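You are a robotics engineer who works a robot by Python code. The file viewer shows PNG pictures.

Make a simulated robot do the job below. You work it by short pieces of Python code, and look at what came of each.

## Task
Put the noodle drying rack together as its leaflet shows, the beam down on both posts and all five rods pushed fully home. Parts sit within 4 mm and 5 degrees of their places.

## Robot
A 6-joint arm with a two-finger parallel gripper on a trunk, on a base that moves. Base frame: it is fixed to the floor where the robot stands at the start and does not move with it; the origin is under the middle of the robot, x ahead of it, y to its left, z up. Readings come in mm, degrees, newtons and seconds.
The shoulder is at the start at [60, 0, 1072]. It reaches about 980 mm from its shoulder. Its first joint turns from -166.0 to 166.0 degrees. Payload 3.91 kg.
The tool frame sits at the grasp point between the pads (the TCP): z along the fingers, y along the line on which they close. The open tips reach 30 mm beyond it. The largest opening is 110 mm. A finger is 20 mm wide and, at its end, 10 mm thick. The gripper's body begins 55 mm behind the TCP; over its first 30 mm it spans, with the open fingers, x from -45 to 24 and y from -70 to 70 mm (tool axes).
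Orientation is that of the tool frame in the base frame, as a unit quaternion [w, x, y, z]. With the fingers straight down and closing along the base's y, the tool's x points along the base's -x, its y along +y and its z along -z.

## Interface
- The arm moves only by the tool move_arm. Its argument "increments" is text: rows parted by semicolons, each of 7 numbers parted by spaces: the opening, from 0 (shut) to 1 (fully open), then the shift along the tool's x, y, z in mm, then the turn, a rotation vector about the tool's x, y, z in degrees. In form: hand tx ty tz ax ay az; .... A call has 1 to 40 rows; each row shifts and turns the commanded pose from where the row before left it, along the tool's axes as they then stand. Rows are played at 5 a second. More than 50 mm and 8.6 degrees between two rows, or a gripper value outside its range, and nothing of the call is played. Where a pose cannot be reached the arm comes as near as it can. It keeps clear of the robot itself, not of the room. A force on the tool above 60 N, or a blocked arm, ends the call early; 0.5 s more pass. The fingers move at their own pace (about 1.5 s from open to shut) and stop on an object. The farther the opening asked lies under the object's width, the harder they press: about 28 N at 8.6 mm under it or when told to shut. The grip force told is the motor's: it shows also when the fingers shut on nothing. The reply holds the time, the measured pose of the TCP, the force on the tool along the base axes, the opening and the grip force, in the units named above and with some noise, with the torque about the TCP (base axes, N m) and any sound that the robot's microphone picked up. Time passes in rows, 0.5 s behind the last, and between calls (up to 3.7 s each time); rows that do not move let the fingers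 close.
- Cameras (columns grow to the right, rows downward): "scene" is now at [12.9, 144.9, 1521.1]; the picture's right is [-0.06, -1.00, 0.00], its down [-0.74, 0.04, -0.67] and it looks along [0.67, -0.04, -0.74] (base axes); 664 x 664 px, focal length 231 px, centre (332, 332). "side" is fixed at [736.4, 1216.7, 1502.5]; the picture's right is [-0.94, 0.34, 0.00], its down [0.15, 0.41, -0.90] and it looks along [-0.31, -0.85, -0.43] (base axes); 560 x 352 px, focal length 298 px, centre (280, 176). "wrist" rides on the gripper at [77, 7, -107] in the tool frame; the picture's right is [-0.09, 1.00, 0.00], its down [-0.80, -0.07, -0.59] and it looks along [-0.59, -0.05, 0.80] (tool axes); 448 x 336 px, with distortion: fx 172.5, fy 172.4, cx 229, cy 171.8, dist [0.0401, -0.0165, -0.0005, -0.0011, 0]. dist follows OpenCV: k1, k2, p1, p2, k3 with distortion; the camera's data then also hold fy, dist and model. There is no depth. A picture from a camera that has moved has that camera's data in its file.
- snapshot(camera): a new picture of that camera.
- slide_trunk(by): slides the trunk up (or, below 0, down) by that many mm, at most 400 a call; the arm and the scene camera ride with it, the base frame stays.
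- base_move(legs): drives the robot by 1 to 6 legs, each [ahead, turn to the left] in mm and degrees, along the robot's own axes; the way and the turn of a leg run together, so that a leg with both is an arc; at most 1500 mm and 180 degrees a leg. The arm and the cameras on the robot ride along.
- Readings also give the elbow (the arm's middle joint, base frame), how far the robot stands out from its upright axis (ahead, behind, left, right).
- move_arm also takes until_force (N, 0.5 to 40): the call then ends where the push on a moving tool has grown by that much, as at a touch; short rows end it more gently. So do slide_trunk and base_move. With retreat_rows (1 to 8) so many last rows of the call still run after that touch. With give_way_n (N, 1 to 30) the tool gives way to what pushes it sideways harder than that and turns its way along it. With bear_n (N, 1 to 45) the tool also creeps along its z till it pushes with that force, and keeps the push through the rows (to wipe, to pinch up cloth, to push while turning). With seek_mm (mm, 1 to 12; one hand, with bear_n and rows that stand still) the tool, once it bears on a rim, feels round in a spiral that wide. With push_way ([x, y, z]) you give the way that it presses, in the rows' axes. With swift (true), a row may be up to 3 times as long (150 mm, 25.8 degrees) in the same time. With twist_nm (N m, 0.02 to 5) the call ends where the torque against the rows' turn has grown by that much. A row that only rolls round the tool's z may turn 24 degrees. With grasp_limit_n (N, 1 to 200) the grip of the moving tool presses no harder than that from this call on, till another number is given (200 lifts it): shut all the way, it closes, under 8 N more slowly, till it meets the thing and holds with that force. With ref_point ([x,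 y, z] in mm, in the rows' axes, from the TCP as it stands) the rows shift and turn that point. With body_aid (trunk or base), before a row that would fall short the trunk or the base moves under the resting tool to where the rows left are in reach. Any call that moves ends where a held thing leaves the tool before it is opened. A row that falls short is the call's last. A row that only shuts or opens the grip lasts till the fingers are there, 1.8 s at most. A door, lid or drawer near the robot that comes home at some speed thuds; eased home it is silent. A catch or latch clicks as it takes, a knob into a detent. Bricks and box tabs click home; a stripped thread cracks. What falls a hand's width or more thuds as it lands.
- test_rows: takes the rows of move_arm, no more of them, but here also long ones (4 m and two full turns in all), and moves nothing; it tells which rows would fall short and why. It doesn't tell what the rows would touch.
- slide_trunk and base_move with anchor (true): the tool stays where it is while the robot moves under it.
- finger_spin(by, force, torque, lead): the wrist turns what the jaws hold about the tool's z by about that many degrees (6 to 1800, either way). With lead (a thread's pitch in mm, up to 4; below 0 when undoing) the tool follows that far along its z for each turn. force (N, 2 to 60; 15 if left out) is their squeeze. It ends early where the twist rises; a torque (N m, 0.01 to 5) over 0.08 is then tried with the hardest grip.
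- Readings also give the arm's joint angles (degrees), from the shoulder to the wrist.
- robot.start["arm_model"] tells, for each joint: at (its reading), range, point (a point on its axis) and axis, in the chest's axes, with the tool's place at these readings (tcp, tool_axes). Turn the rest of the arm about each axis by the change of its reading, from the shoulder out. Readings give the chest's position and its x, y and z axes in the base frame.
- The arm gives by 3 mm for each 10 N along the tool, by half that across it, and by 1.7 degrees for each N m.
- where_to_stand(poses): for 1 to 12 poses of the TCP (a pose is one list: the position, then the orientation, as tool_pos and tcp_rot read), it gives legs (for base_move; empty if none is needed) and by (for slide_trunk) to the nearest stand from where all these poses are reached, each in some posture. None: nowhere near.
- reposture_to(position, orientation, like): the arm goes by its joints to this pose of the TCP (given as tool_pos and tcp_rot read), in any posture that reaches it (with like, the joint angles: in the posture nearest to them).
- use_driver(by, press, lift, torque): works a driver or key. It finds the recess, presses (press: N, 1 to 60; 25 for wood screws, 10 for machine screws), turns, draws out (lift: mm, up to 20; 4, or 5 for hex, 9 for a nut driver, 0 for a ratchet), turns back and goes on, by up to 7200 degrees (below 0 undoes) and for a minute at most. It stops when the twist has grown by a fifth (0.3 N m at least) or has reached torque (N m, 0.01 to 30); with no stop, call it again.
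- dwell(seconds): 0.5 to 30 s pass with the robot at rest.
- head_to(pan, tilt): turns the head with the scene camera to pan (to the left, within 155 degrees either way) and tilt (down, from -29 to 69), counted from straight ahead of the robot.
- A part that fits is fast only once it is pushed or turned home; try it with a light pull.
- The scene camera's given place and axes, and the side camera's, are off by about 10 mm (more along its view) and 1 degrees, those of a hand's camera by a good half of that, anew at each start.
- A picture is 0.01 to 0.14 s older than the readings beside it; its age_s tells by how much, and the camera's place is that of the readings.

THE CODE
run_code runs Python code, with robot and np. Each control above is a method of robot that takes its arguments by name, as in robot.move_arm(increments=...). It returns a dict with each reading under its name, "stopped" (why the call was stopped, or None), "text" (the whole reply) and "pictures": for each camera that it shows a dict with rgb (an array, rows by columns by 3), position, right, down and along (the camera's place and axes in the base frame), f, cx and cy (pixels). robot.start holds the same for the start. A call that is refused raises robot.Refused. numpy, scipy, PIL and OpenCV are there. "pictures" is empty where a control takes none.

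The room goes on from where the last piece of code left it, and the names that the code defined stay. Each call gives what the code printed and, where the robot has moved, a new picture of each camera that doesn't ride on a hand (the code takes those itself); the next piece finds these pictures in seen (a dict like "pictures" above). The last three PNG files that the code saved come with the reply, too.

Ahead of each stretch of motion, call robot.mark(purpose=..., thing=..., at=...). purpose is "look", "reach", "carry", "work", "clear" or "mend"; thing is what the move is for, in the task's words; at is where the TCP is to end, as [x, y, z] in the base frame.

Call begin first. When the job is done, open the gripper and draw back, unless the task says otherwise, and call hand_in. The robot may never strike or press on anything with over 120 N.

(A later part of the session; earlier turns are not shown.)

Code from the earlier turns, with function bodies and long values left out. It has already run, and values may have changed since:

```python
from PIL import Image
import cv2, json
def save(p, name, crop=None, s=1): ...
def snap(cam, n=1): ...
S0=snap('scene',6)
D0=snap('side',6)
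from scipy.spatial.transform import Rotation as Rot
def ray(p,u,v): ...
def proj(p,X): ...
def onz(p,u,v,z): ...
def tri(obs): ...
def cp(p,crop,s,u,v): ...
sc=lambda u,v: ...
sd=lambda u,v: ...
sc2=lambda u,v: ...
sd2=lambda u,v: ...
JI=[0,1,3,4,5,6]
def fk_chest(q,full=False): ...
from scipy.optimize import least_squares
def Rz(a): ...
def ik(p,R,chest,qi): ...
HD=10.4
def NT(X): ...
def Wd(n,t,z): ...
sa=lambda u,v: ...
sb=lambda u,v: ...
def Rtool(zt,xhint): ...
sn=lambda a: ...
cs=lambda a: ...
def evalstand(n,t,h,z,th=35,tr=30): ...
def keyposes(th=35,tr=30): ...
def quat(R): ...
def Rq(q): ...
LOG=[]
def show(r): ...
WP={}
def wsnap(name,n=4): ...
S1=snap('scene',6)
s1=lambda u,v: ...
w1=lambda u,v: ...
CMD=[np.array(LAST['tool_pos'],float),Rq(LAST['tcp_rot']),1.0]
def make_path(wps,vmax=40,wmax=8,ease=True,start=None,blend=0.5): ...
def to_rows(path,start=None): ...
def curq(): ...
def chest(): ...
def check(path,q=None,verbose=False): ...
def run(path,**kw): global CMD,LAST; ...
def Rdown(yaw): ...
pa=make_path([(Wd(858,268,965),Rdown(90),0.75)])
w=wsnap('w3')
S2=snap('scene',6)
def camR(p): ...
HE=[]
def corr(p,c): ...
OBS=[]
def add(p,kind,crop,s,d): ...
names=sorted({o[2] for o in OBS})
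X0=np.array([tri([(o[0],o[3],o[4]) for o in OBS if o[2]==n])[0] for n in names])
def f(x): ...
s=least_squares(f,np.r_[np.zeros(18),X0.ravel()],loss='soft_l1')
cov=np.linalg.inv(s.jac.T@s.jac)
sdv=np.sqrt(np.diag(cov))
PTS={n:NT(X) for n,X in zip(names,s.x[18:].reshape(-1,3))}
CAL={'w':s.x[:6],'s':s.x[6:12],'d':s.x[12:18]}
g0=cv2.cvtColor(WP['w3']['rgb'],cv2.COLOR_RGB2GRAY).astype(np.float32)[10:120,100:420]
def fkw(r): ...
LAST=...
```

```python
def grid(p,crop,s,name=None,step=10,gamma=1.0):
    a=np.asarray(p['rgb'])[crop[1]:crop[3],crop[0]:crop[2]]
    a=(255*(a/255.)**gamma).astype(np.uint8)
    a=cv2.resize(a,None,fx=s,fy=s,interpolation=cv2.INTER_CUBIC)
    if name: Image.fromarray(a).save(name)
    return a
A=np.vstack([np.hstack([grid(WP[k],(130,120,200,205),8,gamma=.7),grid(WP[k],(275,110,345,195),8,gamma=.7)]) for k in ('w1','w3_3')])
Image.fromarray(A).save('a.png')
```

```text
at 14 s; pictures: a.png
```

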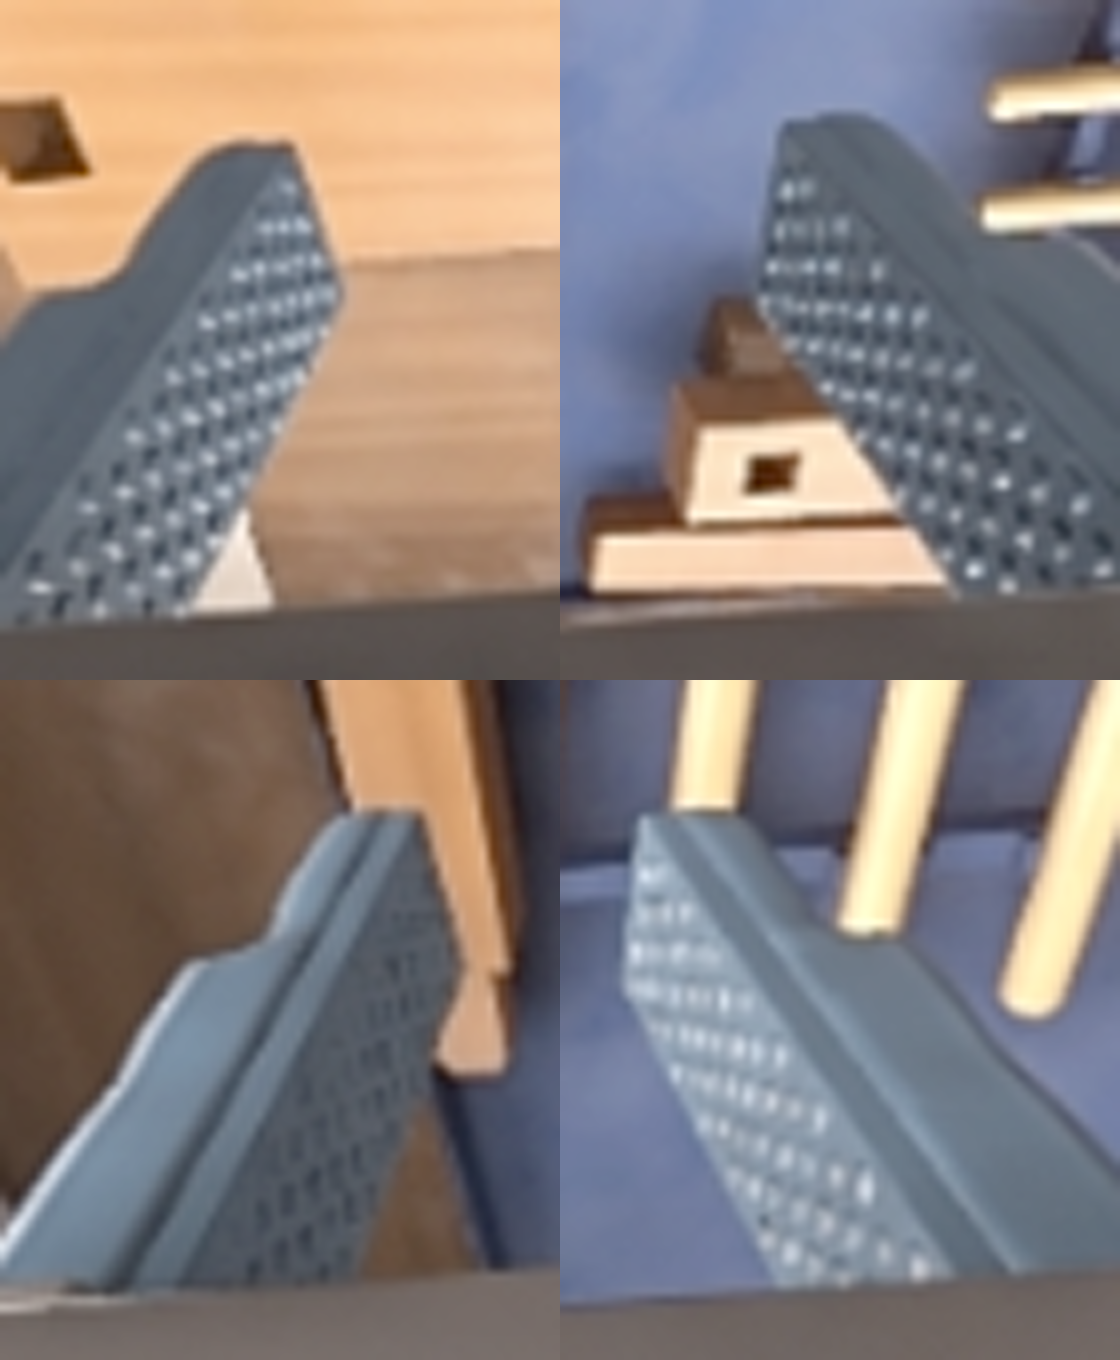

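```python
src=r'''
from scipy.ndimage import map_coordinates
from scipy.sparse import lil_matrix
HEp=np.array([77.,7.,-107.]); HER=Rot.from_rotvec([h[1] for h in HE]).mean().as_matrix()
RH=Rz(HD)
PAR={};PRI={}
def par(k,v,sig,mean=None):
    PAR[k]=np.array(v,float).ravel(); PRI[k]=(np.array(v if mean is None else mean,float).ravel().copy(),np.ones(len(PAR[k]))*sig)
def rv(d): return Rot.from_rotvec(np.radians(d)).as_matrix()
def boxedges(c,h):
    E=[];c=np.array(c,float);h=np.array(h,float)
    for a in range(3):
        b,d=(a+1)%3,(a+2)%3
        for sb_ in(-1,1):
            for sd_ in(-1,1):
                o=np.zeros(3);o[b]=sb_*h[b];o[d]=sd_*h[d];e=np.zeros(3);e[a]=h[a]
                n1=np.zeros(3);n1[b]=sb_;n2=np.zeros(3);n2[d]=sd_
                E.append((c+o-e,c+o+e,n1,n2,0))
    return E
def rect(c,u,v,n):
    c,u,v,n=[np.array(x,float) for x in(c,u,v,n)]
    return [(c-u-v,c+u-v,n,n,0),(c+u-v,c+u+v,n,n,0),(c+u+v,c-u+v,n,n,0),(c-u+v,c-u-v,n,n,0)]
Z3=np.zeros(3)
# local frames: x = n-like, y = long axis, z up; origin at top centre (board, beam), centre of plain end (post), centre (rod)
def geom(kind,P):
    if kind=='board':
        W,L,Hh,hx,hy,hs=P['d_board'];B=[([0,0,-Hh/2],[W/2,L/2,Hh/2])];E=[e for e in boxedges(*B[0]) if max(e[0][2],e[1][2])>-1 and min(e[0][2],e[1][2])>-1]
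        for s in(-1,1):E+=rect([hx,s*hy,0],[hs/2,0,0],[0,hs/2,0],[0,0,1])
    elif kind=='beam':
        W,L,Hh,hy,hs=P['d_beam'];B=[([0,0,-Hh/2],[W/2,L/2,Hh/2])];E=boxedges(*B[0])
        for s in(-1,1):E+=rect([0,s*hy,0],[hs/2,0,0],[0,hs/2,0],[0,0,1])
    elif kind=='post':
        W,L,tw,tl=P['d_post'];B=[([0,L/2,0],[W/2,L/2,W/2]),([0,L+tl/2,0],[tw/2,tl/2,tw/2])]
        E=boxedges(*B[0])+[e for e in boxedges([0,L+(tl-5)/2,0],[tw/2,(tl-5)/2,tw/2]) if abs(e[0][1]-e[1][1])>1]
        E+=rect([0,L+tl,0],[tw/2-3,0,0],[0,0,tw/2-3],[0,1,0])
    elif kind=='rod':
        r,L=P['d_rod'];B=[([0,0,0],[r*.8,L/2,r*.8])];a=np.array([0,L/2-3,0])
        E=[(-a,a,Z3+[r,0,0],Z3,1),(-a,a,Z3+[-r,0,0],Z3,1)]
        E+=[(Z3,Z3+[0,L/2,0],Z3+[r-1.2,0,0],Z3,2),(Z3,Z3+[0,-L/2,0],Z3+[r-1.2,0,0],Z3,2)]
    return E,B
def camtool(pic,P):
    """returns cam (pos,R) and tool (pos,R), in the NT frame"""
    p=pic['p'];n=P[pic['name']]
    if pic['kind']=='w':
        Rt=pic['R0']@HER.T;pt=pic['p0']-Rt@HEp
        pt=pt+n[:3];Rt=rv(n[3:])@Rt;c=P['c_w'];Rc=Rt@HER
        return (pt+Rt@HEp+Rc@c[:3],Rc@rv(c[3:])),(pt,Rt)
    c=P['c_'+pic['kind']];Rc=rv(n[3:])@pic['R0']
    return (pic['p0']+n[:3]+Rc@c[:3],Rc@rv(c[3:])),pic.get('tool')
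BASE={}
def objpose(key,P,tool):
    v=P[key];R0,fr=BASE.get(key,(np.eye(3),'w'));R=rv(v[3:6])@R0;p=v[:3]
    if fr=='t': return tool[0]+tool[1]@p,tool[1]@R
    return p,R
def pj(pic,cam,X):
    p=pic['p'];c=(X-cam[0])@cam[1];x,y=c[:,0]/c[:,2],c[:,1]/c[:,2]
    if p.get('dist') is not None:
        k1,k2,p1,p2,k3=p['dist']; r2=np.minimum(x*x+y*y,4); g=1+k1*r2+k2*r2*r2
        x,y=x*g+2*p1*x*y+p2*(r2+2*x*x), y*g+p1*(r2+2*y*y)+2*p2*x*y
    return np.stack([p['cx']+p['f']*x,p['cy']+p.get('fy',p['f'])*y],1),c[:,2]
def scene_geom(pic,P,boxes=False):
    cam,tool=camtool(pic,P);A=[];Bx=[];own=[]
    for kind,key in pic['objs']:
        if kind=='fing':
            w,zt,dg=P['d_fing'];g=(pic['p']['gap']+dg)/2;E=[];B=[]
            for s in(-1,1):
                n=np.array([0,-s,0.]);E+=[(np.array([-w,s*g,zt]),np.array([w,s*g,zt]),n,n,0),(np.array([-w,s*g,-20]),np.array([-w,s*g,zt]),n,n,0)]
                B+=[([0,s*(g+5.5),-12.5],[w+.5,5.5,42.5+(zt-30)]),([0,s*(g+9),-25],[w+3,8.5,35])]
            o,R=tool
        else: E,B=geom(kind,P);o,R=objpose(key,P,tool)
        E=np.array([np.r_[e[0],e[1],e[2],e[3],e[4]] for e in E]);ty=E[:,12]
        n1=np.where(ty[:,None]>0,E[:,6:9],E[:,6:9]@R.T)
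        A.append(np.c_[E[:,0:3]@R.T+o,E[:,3:6]@R.T+o,n1,E[:,9:12]@R.T,ty]);own+=[key]*len(E)
        if boxes:Bx+=[(o+R@np.array(c),R,np.array(h),key) for c,h in B]
    return cam,np.vstack(A),Bx,own
def pts(cam,E,s):
    X=E[:,:3]+(E[:,3:6]-E[:,:3])*s[:,None];ty=E[:,12]
    if (ty>0).any():
        a=E[:,3:6]-E[:,:3];a=a/np.linalg.norm(a,axis=1)[:,None];v=X-cam[0];v/=np.linalg.norm(v,axis=1)[:,None]
        u=np.cross(a,v);u/=np.linalg.norm(u,axis=1)[:,None]+1e-9
        w_=np.cross(u,a)*-np.sign(np.sum(a*v,1))[:,None]
        X=X+u*(E[:,6]*(ty==1))[:,None]+w_*(E[:,6]*(ty==2))[:,None]
    return X
def bodymask(uv):  # True where the gripper's body hides the wrist view
    u,v=uv.T;m=v>np.interp(u,[0,55,95,388,440,448],[330,243,196,177,218,222])
    return m
PICS={}
def addpic(name,p,kind,objs,sig=(0.8,0.1),wt=1.0,mask=None,tool=None):
    PICS[name]=dict(name=name,p=p,kind=kind,objs=objs,p0=RH.T@p['position'],R0=RH.T@camR(p),wt=wt,mask=mask,tool=tool,img=p['rgb'].astype(np.float32))
    par(name,np.zeros(6),np.array([sig[0]]*3+[sig[1]]*3))
def measure(name,rng=3.0,thr=7,sep=2.8):
    pic=PICS[name];cam,E,Bx,own=scene_geom(pic,PAR,True);I=[];S=[]
    H_,W_=pic['img'].shape[:2]
    for i,e in enumerate(E):
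        if e[12]==2: I.append(i);S.append(1.);continue
        ss=np.linspace(0,1,41);uv,z=pj(pic,cam,e[:3]+np.outer(ss,e[3:6]-e[:3]))
        dl=np.linalg.norm(np.diff(uv,axis=0),axis=1);dl[(z[1:]<20)|(z[:-1]<20)]=1e-6;L=np.r_[0,np.cumsum(np.minimum(dl,60))]
        if L[-1]<3.5: continue
        n=max(1,int((L[-1]-3)/2.5)+1);tt=L[-1]/2+(np.arange(n)-(n-1)/2)*2.5
        S+=list(np.interp(tt,L,ss));I+=[i]*n
    I=np.array(I);S=np.array(S);Es=E[I];X=pts(cam,Es,S);uv,z=pj(pic,cam,X)
    uv2,_=pj(pic,cam,pts(cam,Es,S-1e-3));tg=uv-uv2;tg/=np.linalg.norm(tg,axis=1)[:,None]+1e-12
    nr=np.where(Es[:,12:13]==2,tg,np.c_[-tg[:,1],tg[:,0]])
    v=cam[0]-X;ok=(z>20)&((Es[:,12]>0)|(np.sum(Es[:,6:9]*v,1)>0)|(np.sum(Es[:,9:12]*v,1)>0))
    c=(X-cam[0])@cam[1];ok&=np.hypot(c[:,0],c[:,1])<1.75*c[:,2]
    ownS=np.array(own)[I]
    for o,R,h,key in Bx:
        a=(X-o)@R;d=v@R;same=(ownS==key);hh=h[None]+np.where(same[:,None],-0.6,-0.3)
        if key=='fing': hh=h[None]+np.where(same[:,None],-20,1.0); hh=np.maximum(hh,1e-3)
        with np.errstate(all='ignore'):
            t1=(-hh-a)/d;t2=(hh-a)/d
        tn=np.minimum(t1,t2).max(1);tf=np.maximum(t1,t2).min(1)
        ok&=~((tn<tf)&(tf>1e-4)&(tn<1)&~(same&(Es[:,12]>0)))
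    ok&=(uv[:,0]>4)&(uv[:,0]<W_-4)&(uv[:,1]>3)&(uv[:,1]<H_-4)
    if pic['kind']=='w': ok&=~bodymask(uv)
    if pic['mask'] is not None: ok&=~pic['mask'](uv,ownS)
    I,S,uv,nr,ownS=I[ok],S[ok],uv[ok],nr[ok],ownS[ok];pic['vis']=uv.copy()
    dd=uv[:,None]-uv[None];along=np.abs(dd[...,0]*nr[:,None,1]-dd[...,1]*nr[:,None,0]);ac=np.abs((dd*nr[:,None]).sum(2))
    close=((along<1.4)&(ac<sep)&(I[:,None]!=I[None])&(np.abs(nr@nr.T)>0.7)).any(1)
    t=np.arange(-rng-1,rng+1.01,0.25);tgv=np.c_[nr[:,1],-nr[:,0]]
    G=uv[:,None,None]+t[None,:,None,None]*nr[:,None,None]+np.array([-.8,0,.8])[None,None,:,None]*tgv[:,None,None]-0.5
    prof=np.stack([map_coordinates(pic['img'][...,k],[G[...,1],G[...,0]],order=3,mode='nearest').mean(2) for k in range(3)],2)
    gr=np.linalg.norm(prof[:,4:]-prof[:,:-4],axis=2);tc=t[2:-2]
    j=np.argmax(gr*np.exp(-0.5*(tc/rng)**2),1);ar=np.arange(len(j))
    for _ in range(3):
        j=np.clip(j,1,len(tc)-2);j=j+np.where(gr[ar,j+1]>gr[ar,j],1,np.where(gr[ar,j-1]>gr[ar,j],-1,0))
    good=(j>0)&(j<len(tc)-1);j=np.clip(j,1,len(tc)-2);a,b,c=gr[ar,j-1],gr[ar,j],gr[ar,j+1]
    off=tc[j]+0.25*np.clip(0.5*(a-c)/(a-2*b+c-1e-9),-1,1);good&=(b>thr)&~close&(np.abs(off)<rng)
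    cnt=np.bincount(I[good],minlength=len(E))[I]
    w=np.clip(b/35,0.25,1)/np.sqrt(1+cnt/8.)
    pic['m']=(I[good],S[good],(uv+off[:,None]*nr)[good],nr[good],w[good]);pic['own']=ownS[good]
def picres(pic,P):
    cam,E,_,_=scene_geom(pic,P);I,S,tuv,nr,w=pic['m'];uv,_=pj(pic,cam,pts(cam,E[I],S))
    return ((uv-tuv)*nr).sum(1)
def picdeps(pic):
    return {pic['name'],'c_'+pic['kind']}|{k for _,k in pic['objs']}|{'d_'+k for k,_ in pic['objs']}
EXTRA=[]  # (deps, fn(P)->residuals)
def solve(pics,free=None,iters=4,sig=0.3):
    keys=set()
    for n in pics: keys|=picdeps(PICS[n])
    for dps,fn in EXTRA:
        if keys&set(dps): keys|=set(dps)
    keys=[k for k in PAR if k in keys and (free is None or k in free)]
    idx={};n=0
    for k in keys: idx[k]=n;n+=len(PAR[k])
    for it in range(iters):
        Hs=np.zeros((n,n));g=np.zeros(n)
        terms=[(picdeps(PICS[nm]),(lambda P,nm=nm:picres(PICS[nm],P)),PICS[nm]['m'][4]*PICS[nm]['wt']/sig) for nm in pics if len(PICS[nm]['m'][0])]+[(set(d),fn,None) for d,fn in EXTRA]
        for dps,fn,w in terms:
            ks=[k for k in keys if k in dps]
            if not ks: continue
            r=fn(PAR);cols=[];J=[]
            for k in ks:
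                for i in range(len(PAR[k])):
                    PAR[k][i]+=1e-3;J.append((fn(PAR)-r)/1e-3);PAR[k][i]-=1e-3;cols.append(idx[k]+i)
            J=np.array(J).T;ww=np.ones(len(r)) if w is None else w*w/(1+(r/0.5)**2)
            Hs[np.ix_(cols,cols)]+=J.T@(J*ww[:,None]);g[cols]+=J.T@(ww*r)
        for k in keys:
            m,s=PRI[k];sl=np.arange(idx[k],idx[k]+len(m));Hs[sl,sl]+=1/s**2;g[sl]+=(PAR[k]-m)/s**2
        d=-np.linalg.solve(Hs,g)
        for k in keys: PAR[k]+=d[idx[k]:idx[k]+len(PAR[k])]
    C=np.sqrt(np.diag(np.linalg.inv(Hs)))
    global SD
    SD={k:C[idx[k]:idx[k]+len(PAR[k])] for k in keys}
def fit(pics,free=None,rngs=(3,2,1.5),**kw):
    for rg in rngs:
        for n in pics: measure(n,rg)
        solve(pics,free,iters=3,**kw)
    print({n:(len(PICS[n]['m'][0]),round(float(np.median(np.abs(picres(PICS[n],PAR)))),2)) for n in pics if len(PICS[n]['m'][0])})
def pr(*keys):
    for k in keys: print('%-8s'%k,np.round(PAR[k],2).tolist(),'+-',np.round(SD[k],2).tolist() if k in SD else '')
def overlay(name,crop=None,s=3,fn=None,gamma=1.0):
    pic=PICS[name];H_,W_=pic['img'].shape[:2];crop=crop or (0,0,W_,H_);measure(name,1.5)
    a=np.ascontiguousarray(grid(pic['p'],crop,s,gamma=gamma))
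    for u,v in pic['vis']: cv2.circle(a,(int(((u-crop[0])*s-.5)*16),int(((v-crop[1])*s-.5)*16)),int(16*max(1,s/5)),(0,255,0),-1,cv2.LINE_AA,4)
    if fn: Image.fromarray(a).save(fn)
    return a
'''
exec(src)
par('c_w',[-1.5,5,10,-.46,-.6,.25],np.array([5,5,8,.6,.6,.6]),np.zeros(6))
par('c_s',CAL['s'],np.array([7,7,12,.8,.8,.8]),np.zeros(6)); par('c_d',CAL['d'],np.array([7,7,12,.8,.8,.8]),np.zeros(6))
# first redo the point fit with the finger corners
FO=[('w1',-1,1,166.6,137.9),('w1',-1,-1,173.25,156.5),('w1',1,1,302.75,125.25),('w1',1,-1,299.5,147.5),('w3',-1,1,182.25,136.5),('w3',-1,-1,187.75,156.5),('w3',1,1,285,127.1),('w3',1,-1,282.75,148.75)]
nomcam=dict(WP['w1']);nomcam['position']=HEp;nomcam['right'],nomcam['down'],nomcam['along']=HER.T
def f2(x):
    c=corr(nomcam,x[:6]);w_,zt=x[-2:]
    r=[(proj(c,np.array([sx*w_,sy*WP[k]['gap']/2,zt]))[0]-[u,v])/0.7 for k,sy,sx,u,v in FO]
    return np.r_[f(x[:-2]),np.ravel(r),(w_-10)/1,(zt-30)/1]
x0=s.x.copy()
for nm in('r2L','r3L'): x0[18+3*names.index(nm):21+3*names.index(nm)]=Wd(740,368,803)
s2=least_squares(lambda x:np.r_[f2(x),(x[18:-2]-x0[18:])/100],np.r_[x0,10,30],loss='soft_l1')
print(np.round(s2.x[:18].reshape(3,6),2).tolist(),s2.x[-2:],np.round(f2(s2.x)[-18:]*0.7,1))
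PTS={n:NT(X) for n,X in zip(names,s2.x[18:-2].reshape(-1,3))};print(PTS)
```

```text
[[-4.44, 5.13, 10.12, 0.02, 0.03, 0.16], [-2.07, 0.54, -9.29, -0.22, -0.13, -0.07], [2.31, -1.01, 15.14, -0.04, 0.07, -0.69]] [ 9.6 30. ] [-0.3 -0.3 -0.2  1.   0.   0.6 -0.5 -0.   0.7 -0.3  0.7 -0.2 -0.2  0.4 -0.3  0.1 -0.2  0. ]
{'FL': array([798.4,  43.7, 811.9]), 'FR': array([ 798.9, -296.9,  810.6]), 'NL': array([578.4,  43.6, 810.9]), 'NR': array([ 579.7, -297.2,  810.3]), 'bFL': array([886.5, 453.1, 838.5]), 'bFR': array([889. , 115.2, 827.7]), 'bL': array([868.2, 428.4, 837.9]), 'bNL': array([849.4, 452.9, 836.6]), 'bNR': array([846.3, 113.2, 835.5]), 'bR': array([865.3, 137.5, 836.9]), 'hL': array([749.1,  18.1, 812.5]), 'hR': array([ 749.6, -272.4,  811.3]), 'r1L': array([799.3, 372.8, 802.4]), 'r1R': array([797.8, 201.8, 803.1]), 'r2L': array([759.8, 364.4, 808.1]), 'r2R': array([761.1, 197.7, 802.4]), 'r3L': array([723.7, 371. , 800.4]), 'r3R': array([723. , 195.9, 801.9]), 'r4L': array([684.3, 370.1, 802.3]), 'r4R': array([684. , 199.2, 801.2]), 'r5L': array([646.9, 370.7, 802.6]), 'r5R': array([646. , 199.4, 801.9])}
at 14 s; pictures: none, as the robot has not moved
```

```python
PAR['c_w'][:]=s2.x[:6];PAR['c_s'][:]=s2.x[6:12];PAR['c_d'][:]=s2.x[12:18]
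par('d_fing',[9.8,30,0],np.array([.6,.6,.6]))
par('d_board',[220,340,30,60,145,25],np.array([3,3,1,3,3,3]));par('d_beam',[38,340,32,145,16],np.array([4,3,4,3,3]))
par('d_post',[24,255,15,30],np.array([3,10,3,5]));par('d_rod',[5.5,172],np.array([2,4]))
sp=np.array([10,10,10,1,1,4])
par('board',[689,-126.7,811.3,0,0,0.1],np.array([10,10,10,.1,.1,3]))
par('beam',[866.8,283,837,0,0,-0.6],sp)
for i in range(1,6):
    a,b=PTS['r%dR'%i],PTS['r%dL'%i]; par('rod%d'%i,[a[0]+.4,a[1]+85.8,802,0,0,-0.2],np.array([10,10,5,.3,.01,2]))
cw=lambda k:corr(WP[k],PAR['c_w'])
print(NT(onz(cw('w1'),275+32/8,120-10+535/8,805)),NT(onz(cw('w1'),275+30/8,110+592/8,805)),NT(onz(cw('w2'),499/2.8,414/2.8,805)))
print('postA top edges w3',[NT(onz(cw('w3'),u/2.8,v/2.8,805)) for u,v in[(402,5),(470,5),(478,360),(527,350),(540,437),(530,472)]])
print('postB',[NT(onz(cw('w2'),u/2.8,v/2.8,805)) for u,v in[(598,360),(587,376)]],NT(onz(cw('w1'),275+152/8,110+343/8,805)),NT(onz(cw('w3'),686/2.8,5/2.8,805)),NT(onz(cw('w3'),675/2.8,190/2.8,805)))
```

```text
[912.6  91.4 805. ] [940.4  92.7 805. ] [915.4  92.4 805. ]
postA top edges w3 [array([943.3, 158.4, 805. ]), array([917. , 160.7, 805. ]), array([957.2, 301.7, 805. ]), array([928. , 298.3, 805. ]), array([933.3, 355.3, 805. ]), array([945.9, 381.6, 805. ])]
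postB [array([830.4, 129.8, 805. ]), array([846. , 130.3, 805. ])] [834.5 124.7 805. ] [833.3 168.3 805. ] [840.8 229.  805. ]
at 14 s; pictures: none, as the robot has not moved
```

```python
par('d_post',[26,262,16,30],np.array([3,10,3,5]))
par('postA',[926.5,92,792,0,0,-3.6],np.array([10,10,5,.1,.1,4]));par('postB',[843,128,792,0,0,-7],np.array([10,10,5,.1,.1,4]))
RODS=[('rod','rod%d'%i) for i in range(1,6)]
ALL=[('board','board'),('beam','beam'),('post','postA'),('post','postB')]+RODS
for k in('w1','w2','w3_3'): addpic(k,WP[k],'w',ALL+[('fing','fing')])
addpic('S0',S0,'s',ALL,sig=(1.5,.15),wt=0.6);addpic('S1',S1,'s',ALL,sig=(1,.1),wt=0.6,mask=lambda uv,o:uv[:,0]>465-(uv[:,1]-345)*0.55)
addpic('D0',D0,'d',ALL,sig=(.01,.001),wt=0.6)
PL=['w1','w2','w3_3','S0','S1','D0']
import time;t0=time.time()
fit(PL,rngs=(2.5,2,1.5,1.5));print(time.time()-t0)
pr(*[k for k in PAR])
overlay('w1',(70,20,448,200),3.4,'a.png');overlay('w2',(150,20,380,200),5,'b.png');overlay('w3_3',(120,0,430,200),4,'c.png');
```

```text
{'w1': (669, 0.16), 'w2': (542, 0.1), 'w3_3': (843, 0.16), 'S0': (210, 0.11), 'S1': (294, 0.18), 'D0': (287, 0.07)}
21.10808229446411
c_w      [-4.44, 5.47, 9.32, -0.03, -0.02, 0.36] +- [0.35, 0.65, 0.82, 0.12, 0.13, 0.07]
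c_s      [-0.83, 3.19, -9.92, 0.07, -0.21, 0.06] +- [3.71, 3.66, 2.49, 0.23, 0.23, 0.14]
c_d      [1.57, -1.25, 14.97, -0.04, 0.15, -0.36] +- [3.46, 2.98, 3.47, 0.16, 0.15, 0.23]
d_fing   [9.76, 30.31, 0.64] +- [0.53, 0.57, 0.42]
d_board  [220.18, 340.02, 30.0, 60.04, 144.86, 26.21] +- [0.64, 1.02, 1.0, 0.25, 0.46, 0.2]
d_beam   [38.29, 339.95, 29.61, 144.9, 15.94] +- [0.23, 1.03, 0.63, 0.5, 0.37]
d_post   [26.02, 258.62, 16.02, 30.0] +- [0.19, 1.52, 1.18, 5.0]
d_rod    [5.41, 167.12] +- [0.04, 0.56]
board    [688.67, -126.48, 813.85, 0.01, 0.02, -0.1] +- [0.89, 0.89, 1.24, 0.09, 0.09, 0.13]
beam     [867.18, 282.65, 839.72, 0.13, -0.2, -0.63] +- [0.73, 0.95, 1.13, 0.15, 0.58, 0.14]
rod1     [799.52, 287.02, 804.28, -0.09, 0.0, -0.64] +- [0.7, 0.88, 1.15, 0.25, 0.01, 0.18]
rod2     [762.5, 282.71, 804.23, -0.1, 0.0, -0.59] +- [0.69, 0.85, 1.12, 0.24, 0.01, 0.21]
rod3     [724.23, 281.27, 803.9, -0.12, 0.0, -0.54] +- [0.69, 0.84, 1.1, 0.23, 0.01, 0.2]
rod4     [685.88, 284.77, 803.68, -0.11, 0.0, -0.57] +- [0.7, 0.83, 1.11, 0.21, 0.01, 0.18]
rod5     [647.69, 285.37, 803.4, -0.1, 0.0, -0.61] +- [0.72, 0.83, 1.13, 0.2, 0.01, 0.18]
postA    [923.38, 93.84, 796.77, 0.0, -0.0, -4.49] +- [0.9, 1.55, 1.4, 0.1, 0.1, 0.16]
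postB    [842.43, 128.67, 797.75, 0.01, -0.0, -7.11] +- [0.76, 0.89, 1.26, 0.1, 0.1, 0.25]
w1       [0.05, -0.09, -0.11, 0.03, 0.03, 0.06] +- [0.65, 0.66, 0.6, 0.08, 0.09, 0.06]
w2       [-0.4, -0.62, 0.8, -0.0, -0.01, -0.03] +- [0.55, 0.55, 0.53, 0.09, 0.09, 0.07]
w3_3     [0.45, 0.75, -1.23, 0.02, -0.03, -0.05] +- [0.67, 0.65, 0.57, 0.09, 0.09, 0.07]
S0       [0.11, -0.07, -0.12, 0.0, 0.0, -0.02] +- [1.34, 1.36, 1.36, 0.11, 0.11, 0.11]
S1       [-0.15, 0.04, 0.06, 0.0, -0.0, 0.01] +- [0.95, 0.96, 0.96, 0.09, 0.09, 0.09]
D0       [-0.0, -0.0, -0.0, 0.0, 0.0, 0.0] +- [0.01, 0.01, 0.01, 0.0, 0.0, 0.0]
at 14 s; pictures: a.png, b.png, c.png
```

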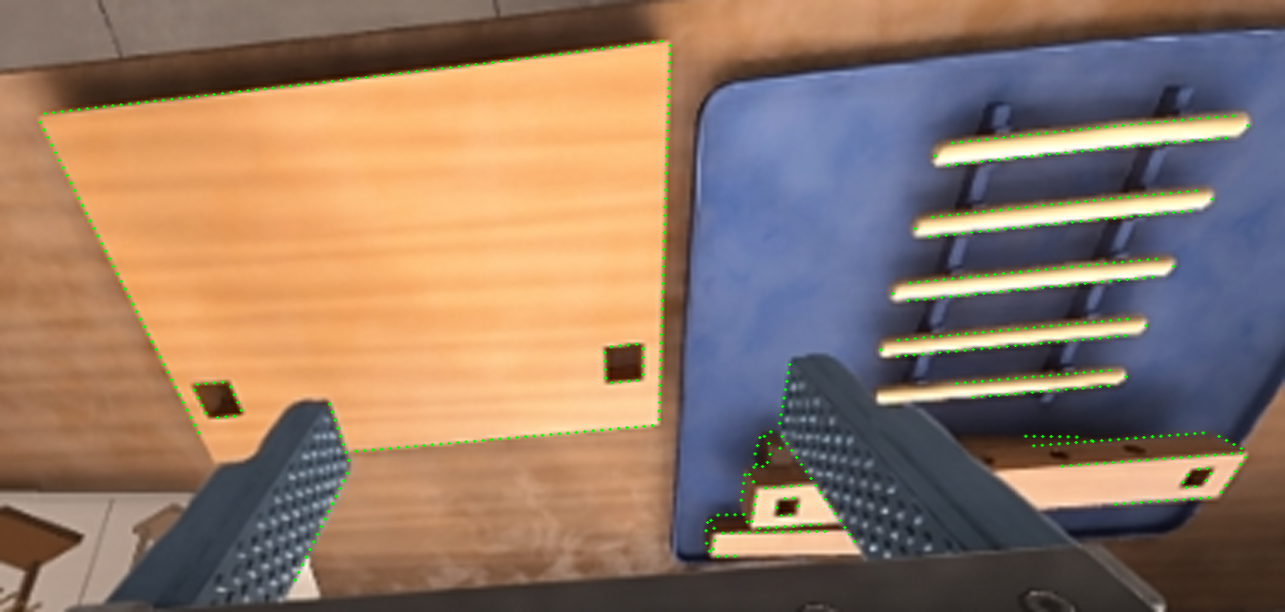

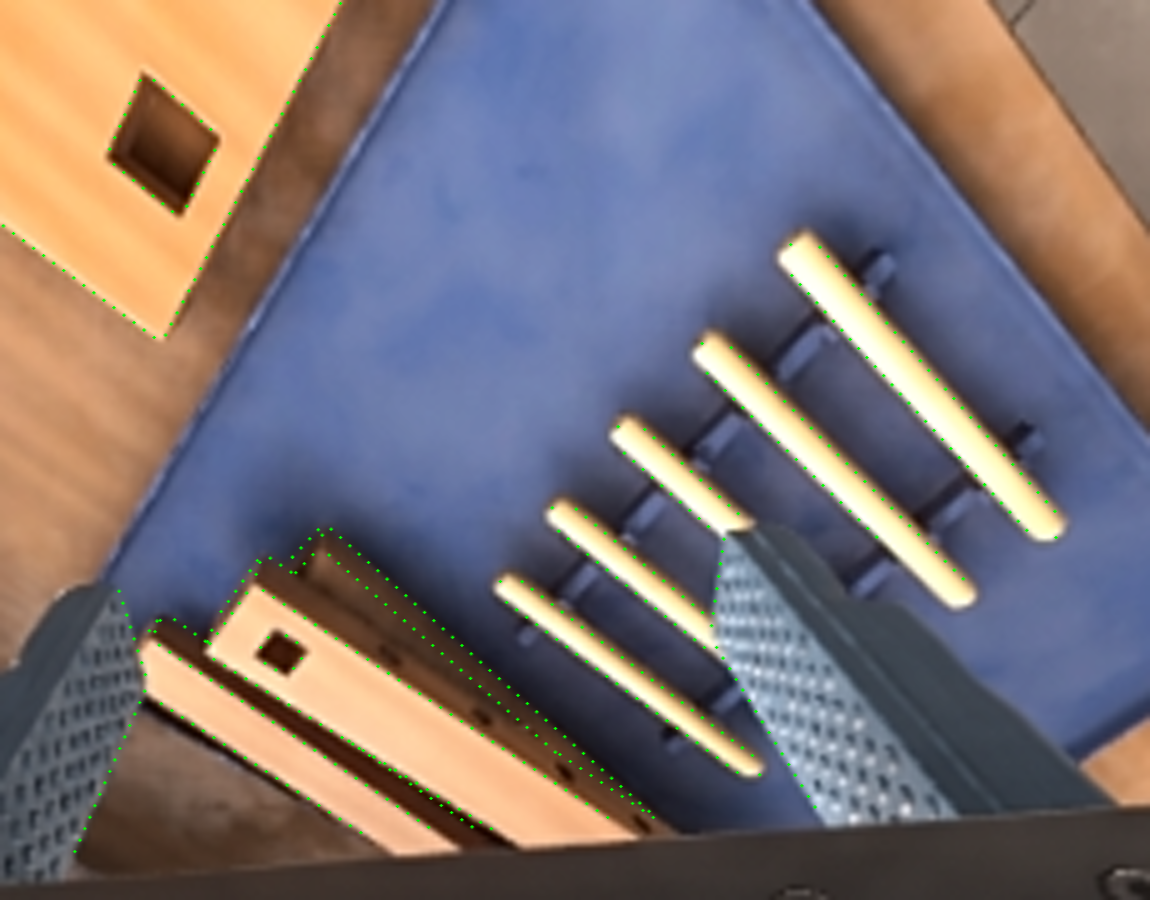

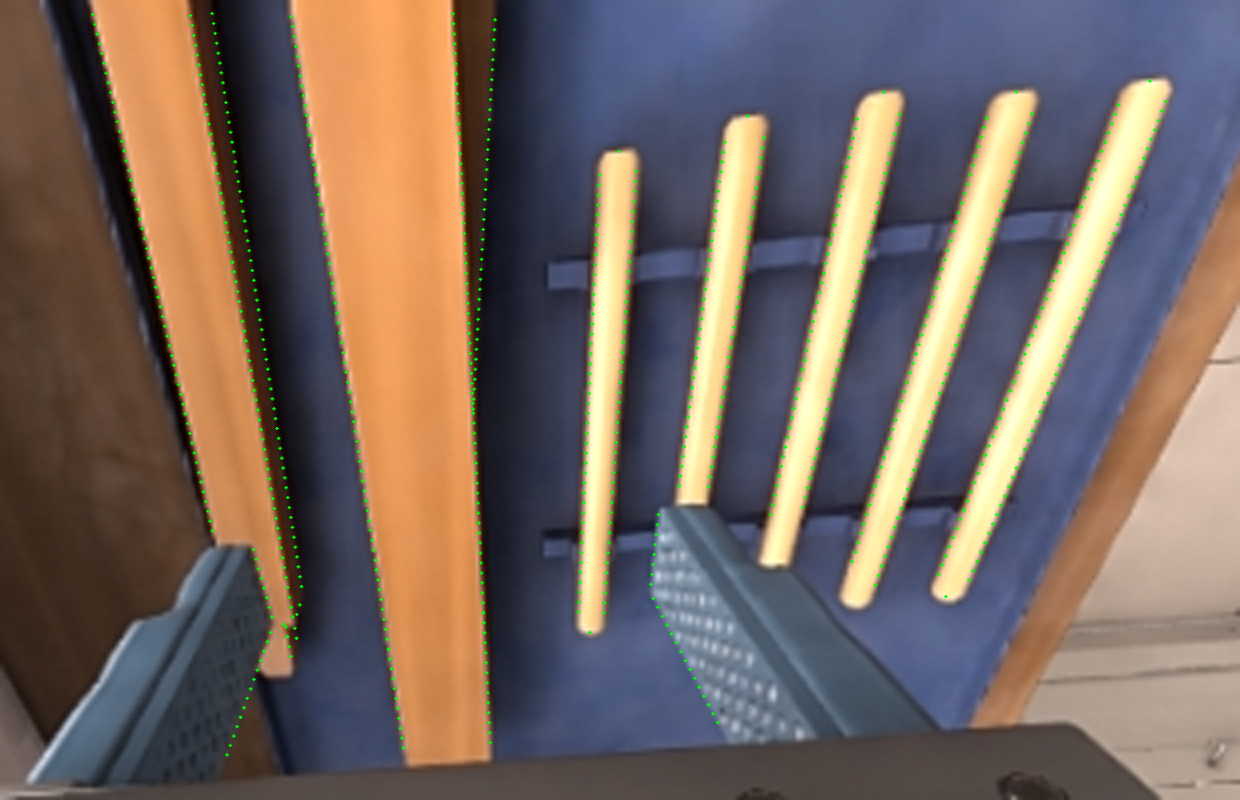

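```python
def still(g,n=1): return [(CMD[0].copy(),CMD[1].copy(),g) for i in range(n)]
def wsnap(name,n=4):
    p=snap('wrist',n); p['tool']=(np.array(LAST['tool_pos'],float),Rq(LAST['tcp_rot'])); p['gap']=LAST['finger_gap']; p['fk']=fkw(LAST); p['cmd']=(CMD[0].copy(),CMD[1].copy()); p['F']=np.array(LAST['ft_force']); WP[name]=p; return p
Rb=Rdown(90-0.63)
robot.mark(purpose='reach',thing='beam',at=Wd(867.5,283,847).tolist())
pa=make_path([(Wd(867.5,283,895),Rb,0.62),(Wd(867.5,283,847),Rb,0.58)],vmax=32)
check(pa); run(pa)
w=wsnap('w4'); save(w,'a.png',None,2.5)
```

```text
rows 5 ikerr 0.0 max step [0.5 3.  0.5 0.  2.8 0.8] min [-11.5  39.9  84.2   0.   44.2 -79.8] max [-10.4  51.6  85.4   0.   54.7 -78.2] end [-11.5  51.6  84.2   0.   44.2 -78.2]
t 15.1 stop None | NT [865.1 280.8 849.4] F(nt) [ 0.5 -0.4  0.6] T [-0.02, -0.02, 0.01] gap 64.5 grip 0.0 q [-11.5, 51.1, 0.0, 84.8, 0.0, 44.2, -78.1]
   > joints allow a turn about the tool's z of: [250.0, -90.0]
   meas-cmd [-2.4 -2.2  2.4] [-0.07, 0.09, 0.21]
at 15 s; pictures: scene, side, a.png
```

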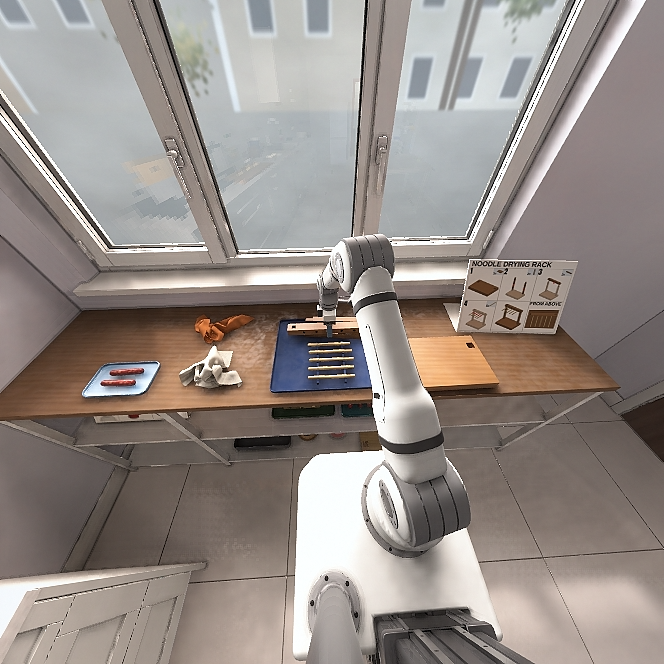

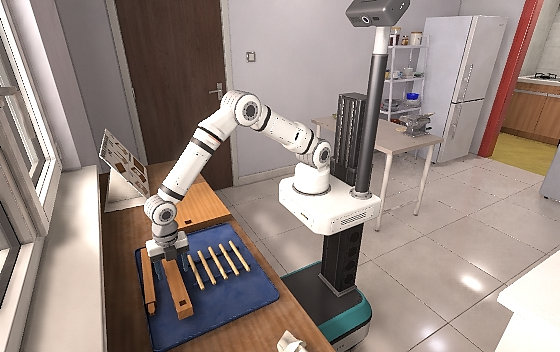

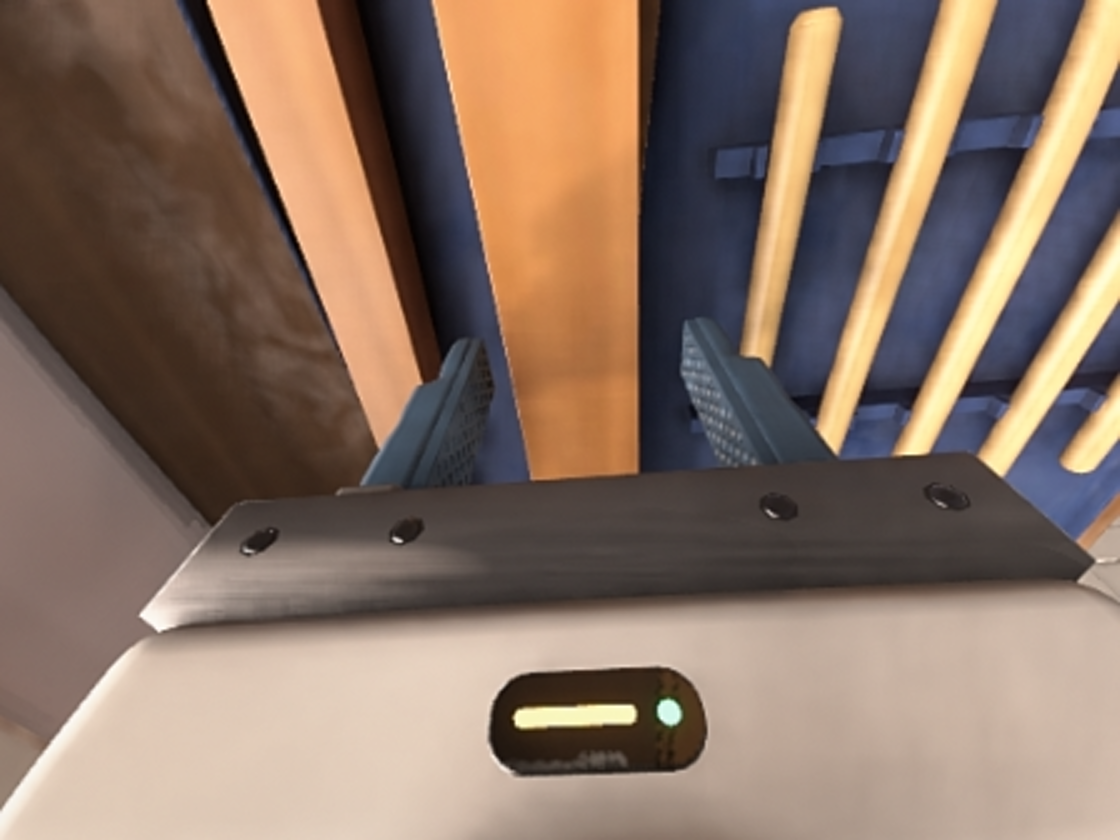

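```python
addpic('w4',WP['w4'],'w',ALL+[('fing','fing')],sig=(1.0,.12))
fit(['w4'],free=['w4'],rngs=(4,3,2))
PL.append('w4'); fit(PL,rngs=(1.5,))
pr('c_w','d_fing','beam','postA','postB','d_beam','d_post','d_rod','board','w1','w2','w3_3','w4')
def report(n):
    pic=PICS[n];p=pic['p'];cam,tool=camtool(pic,PAR);Rt=pic['R0']@HER.T;ci=pic['p0']-Rt@HEp
    s='%s true %s | camimpl %s read %s'%(n,tool[0],ci-tool[0],NT(p['tool'][0])-tool[0])
    if 'fk' in p: s+=' fk %s cmd %s'%(NT(p['fk'][0])-tool[0],NT(p['cmd'][0])-tool[0])
    print(s)
for n in('w1','w2','w3_3','w4'):report(n)
print(LAST['chest position'],LAST['robot x, y, heading'])
```

```text
{'w4': (849, 0.3)}
{'w1': (668, 0.17), 'w2': (541, 0.11), 'w3_3': (842, 0.09), 'S0': (210, 0.11), 'S1': (294, 0.18), 'D0': (287, 0.08), 'w4': (850, 0.14)}
c_w      [-4.1, 5.71, 8.32, -0.02, -0.15, 0.4] +- [0.31, 0.62, 0.73, 0.1, 0.12, 0.07]
d_fing   [9.93, 30.36, 1.46] +- [0.52, 0.57, 0.31]
beam     [867.45, 282.18, 840.44, 0.04, -0.3, -0.77] +- [0.58, 0.86, 0.99, 0.14, 0.58, 0.13]
postA    [923.6, 93.04, 797.47, -0.0, 0.03, -4.56] +- [0.78, 1.49, 1.24, 0.09, 0.09, 0.14]
postB    [842.56, 128.16, 798.25, 0.02, -0.0, -7.16] +- [0.65, 0.83, 1.1, 0.1, 0.1, 0.23]
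d_beam   [38.09, 340.21, 29.74, 145.05, 15.94] +- [0.18, 0.96, 0.63, 0.47, 0.37]
d_post   [25.87, 258.94, 15.86, 30.0] +- [0.15, 1.48, 1.14, 5.0]
d_rod    [5.63, 167.34] +- [0.03, 0.5]
board    [688.15, -126.88, 814.82, -0.01, 0.01, -0.2] +- [0.83, 0.84, 1.16, 0.09, 0.09, 0.12]
w1       [0.15, -0.16, 0.11, 0.06, 0.03, 0.05] +- [0.64, 0.65, 0.59, 0.08, 0.09, 0.06]
w2       [-0.25, -0.64, 0.74, 0.02, -0.01, -0.03] +- [0.54, 0.53, 0.51, 0.08, 0.08, 0.07]
w3_3     [0.63, 0.67, -1.44, 0.03, -0.06, -0.05] +- [0.56, 0.56, 0.5, 0.09, 0.08, 0.07]
w4       [-0.73, 0.25, -0.05, -0.06, -0.04, 0.0] +- [0.58, 0.6, 0.55, 0.09, 0.08, 0.07]
w1 true [ 653.1  -27.1 1102.2] | camimpl [-0.2  0.2 -0.1] read [ 1.3  1.9 -1.1]
w2 true [ 748.5  114.3 1044.8] | camimpl [ 0.2  0.6 -0.7] read [1.3 1.4 0.9]
w3_3 true [856.5 269.1 966.1] | camimpl [-0.6 -0.7  1.4] read [ 1.8 -0.5  1.4]
w4 true [864.1 282.3 849.5] | camimpl [ 0.7 -0.3  0. ] read [ 1.  -1.4 -0.1] fk [ 1.1  0.1 -0.4] cmd [ 3.4  0.7 -2.5]
[165.1, 195.8, 1071.6] [161.0, 191.9, 10.3]
at 15 s; pictures: none, as the robot has not moved
```

```python
def rebase(name):
    global CMD
    cam,tool=camtool(PICS[name],PAR);CMD=[RH@tool[0],RH@tool[1],CMD[2]]
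rebase('w4')
p=Wd(867.3,282.3,848)
r=run([(p,Rb,0.45),(p,Rb,0.0)])
w=wsnap('w5'); save(w,'a.png',None,2.5); print(NT(w['fk'][0]))
```

```text
t 17.2 stop None | NT [868.3 282.  848.5] F(nt) [ 0.4  0.6 -1.1] T [0.0, 0.0, 0.02] gap 37.9 grip 28.1 q [-11.5, 51.6, 0.0, 84.0, -0.1, 44.4, -78.1]
   > joints allow a turn about the tool's z of: [250.0, -90.0]
   meas-cmd [ 1.  -0.3  0.5] [-0.16, 0.02, 0.21]
[868.7 282.8 847.4]
at 17 s; pictures: scene, side, a.png
```

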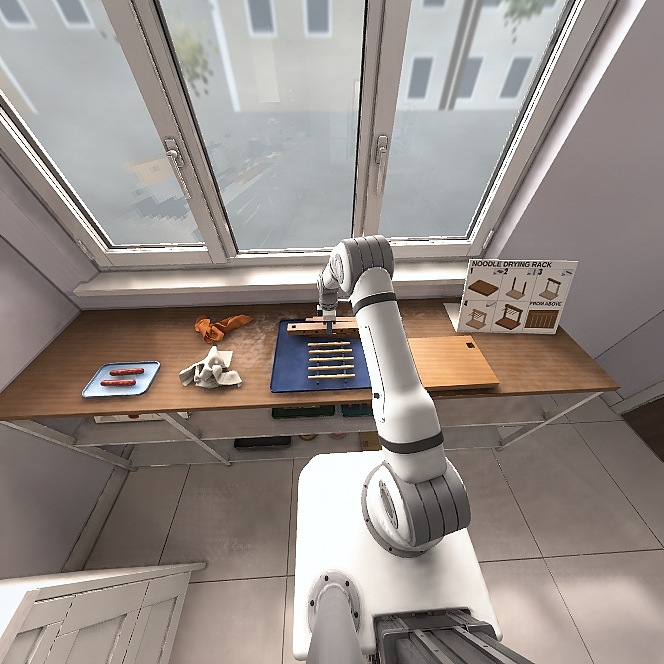

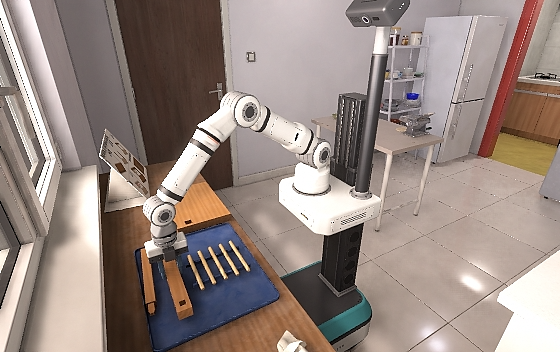

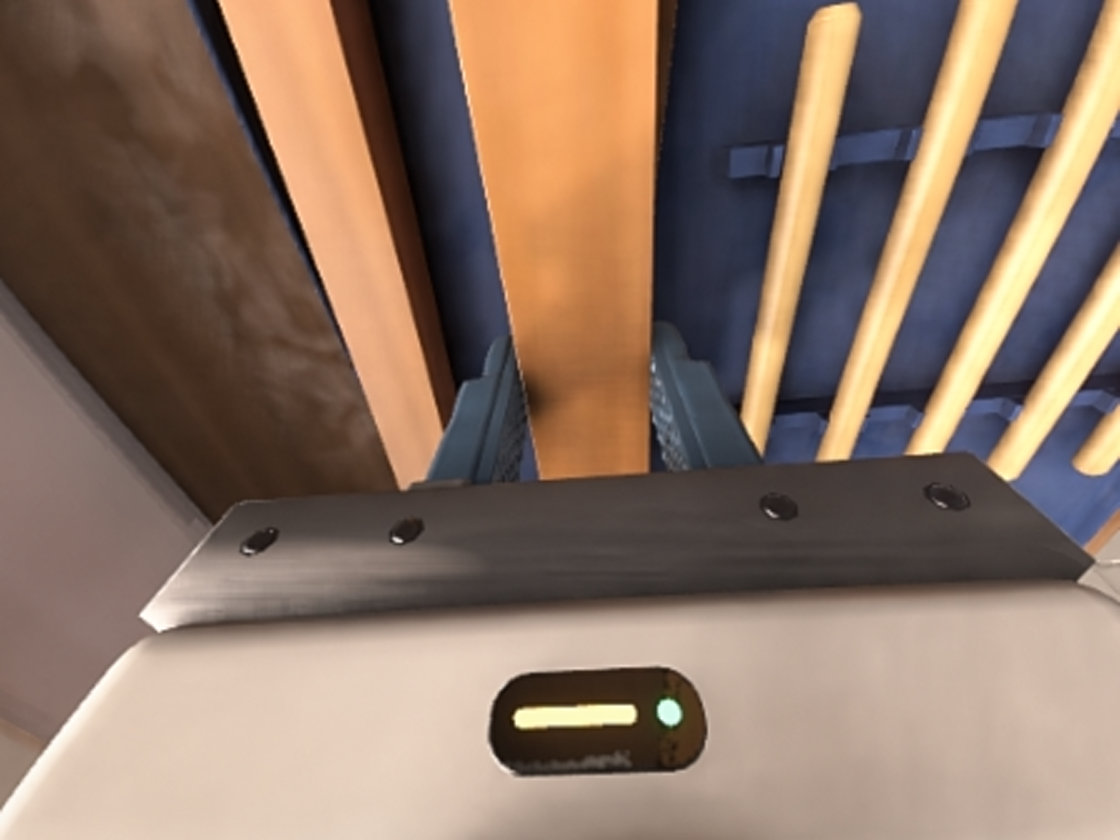

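```python
robot.mark(purpose='carry',thing='beam (off the post, to wait on the base board)',at=Wd(632,-127,852).tolist())
Rb0=Rdown(90-0.1)
pa=make_path([(Wd(867.3,282.3,915),Rb,0),(Wd(632,-127,915),Rb0,0),(Wd(632,-127,862),Rb0,0)],vmax=38)
check(pa); run(pa)
w=wsnap('w6'); save(w,'a.png',None,2.5); print(NT(w['fk'][0]))
S3=snap('scene',4);D3=snap('side',4); save(S3,'b.png',(265,305,400,400),8)
```

```text
rows 17 ikerr 0.0 max step [4.5 3.9 5.2 0.1 3.5 4.5] min [ -11.5   29.1   84.    -0.1   28.4 -127.6] max [ 37.4  51.6 116.3   0.   48.4 -78.1] end [  37.4   35.7  115.9   -0.    28.4 -127.6]
t 21.0 stop None | NT [ 635.  -129.7  858.6] F(nt) [-1.2 -0.9 -2.8] T [-0.04, -0.03, 0.02] gap 37.9 grip 28.0 q [37.4, 36.3, 0.0, 115.4, 0.7, 28.3, -128.3]
   > joints allow a turn about the tool's z of: [300.0, -40.0]
   meas-cmd [ 3.  -2.7 -3.4] [0.15, -0.18, 0.0]
[ 634.8 -128.1  858.8]
at 21 s; pictures: scene, side, a.png, b.png
```

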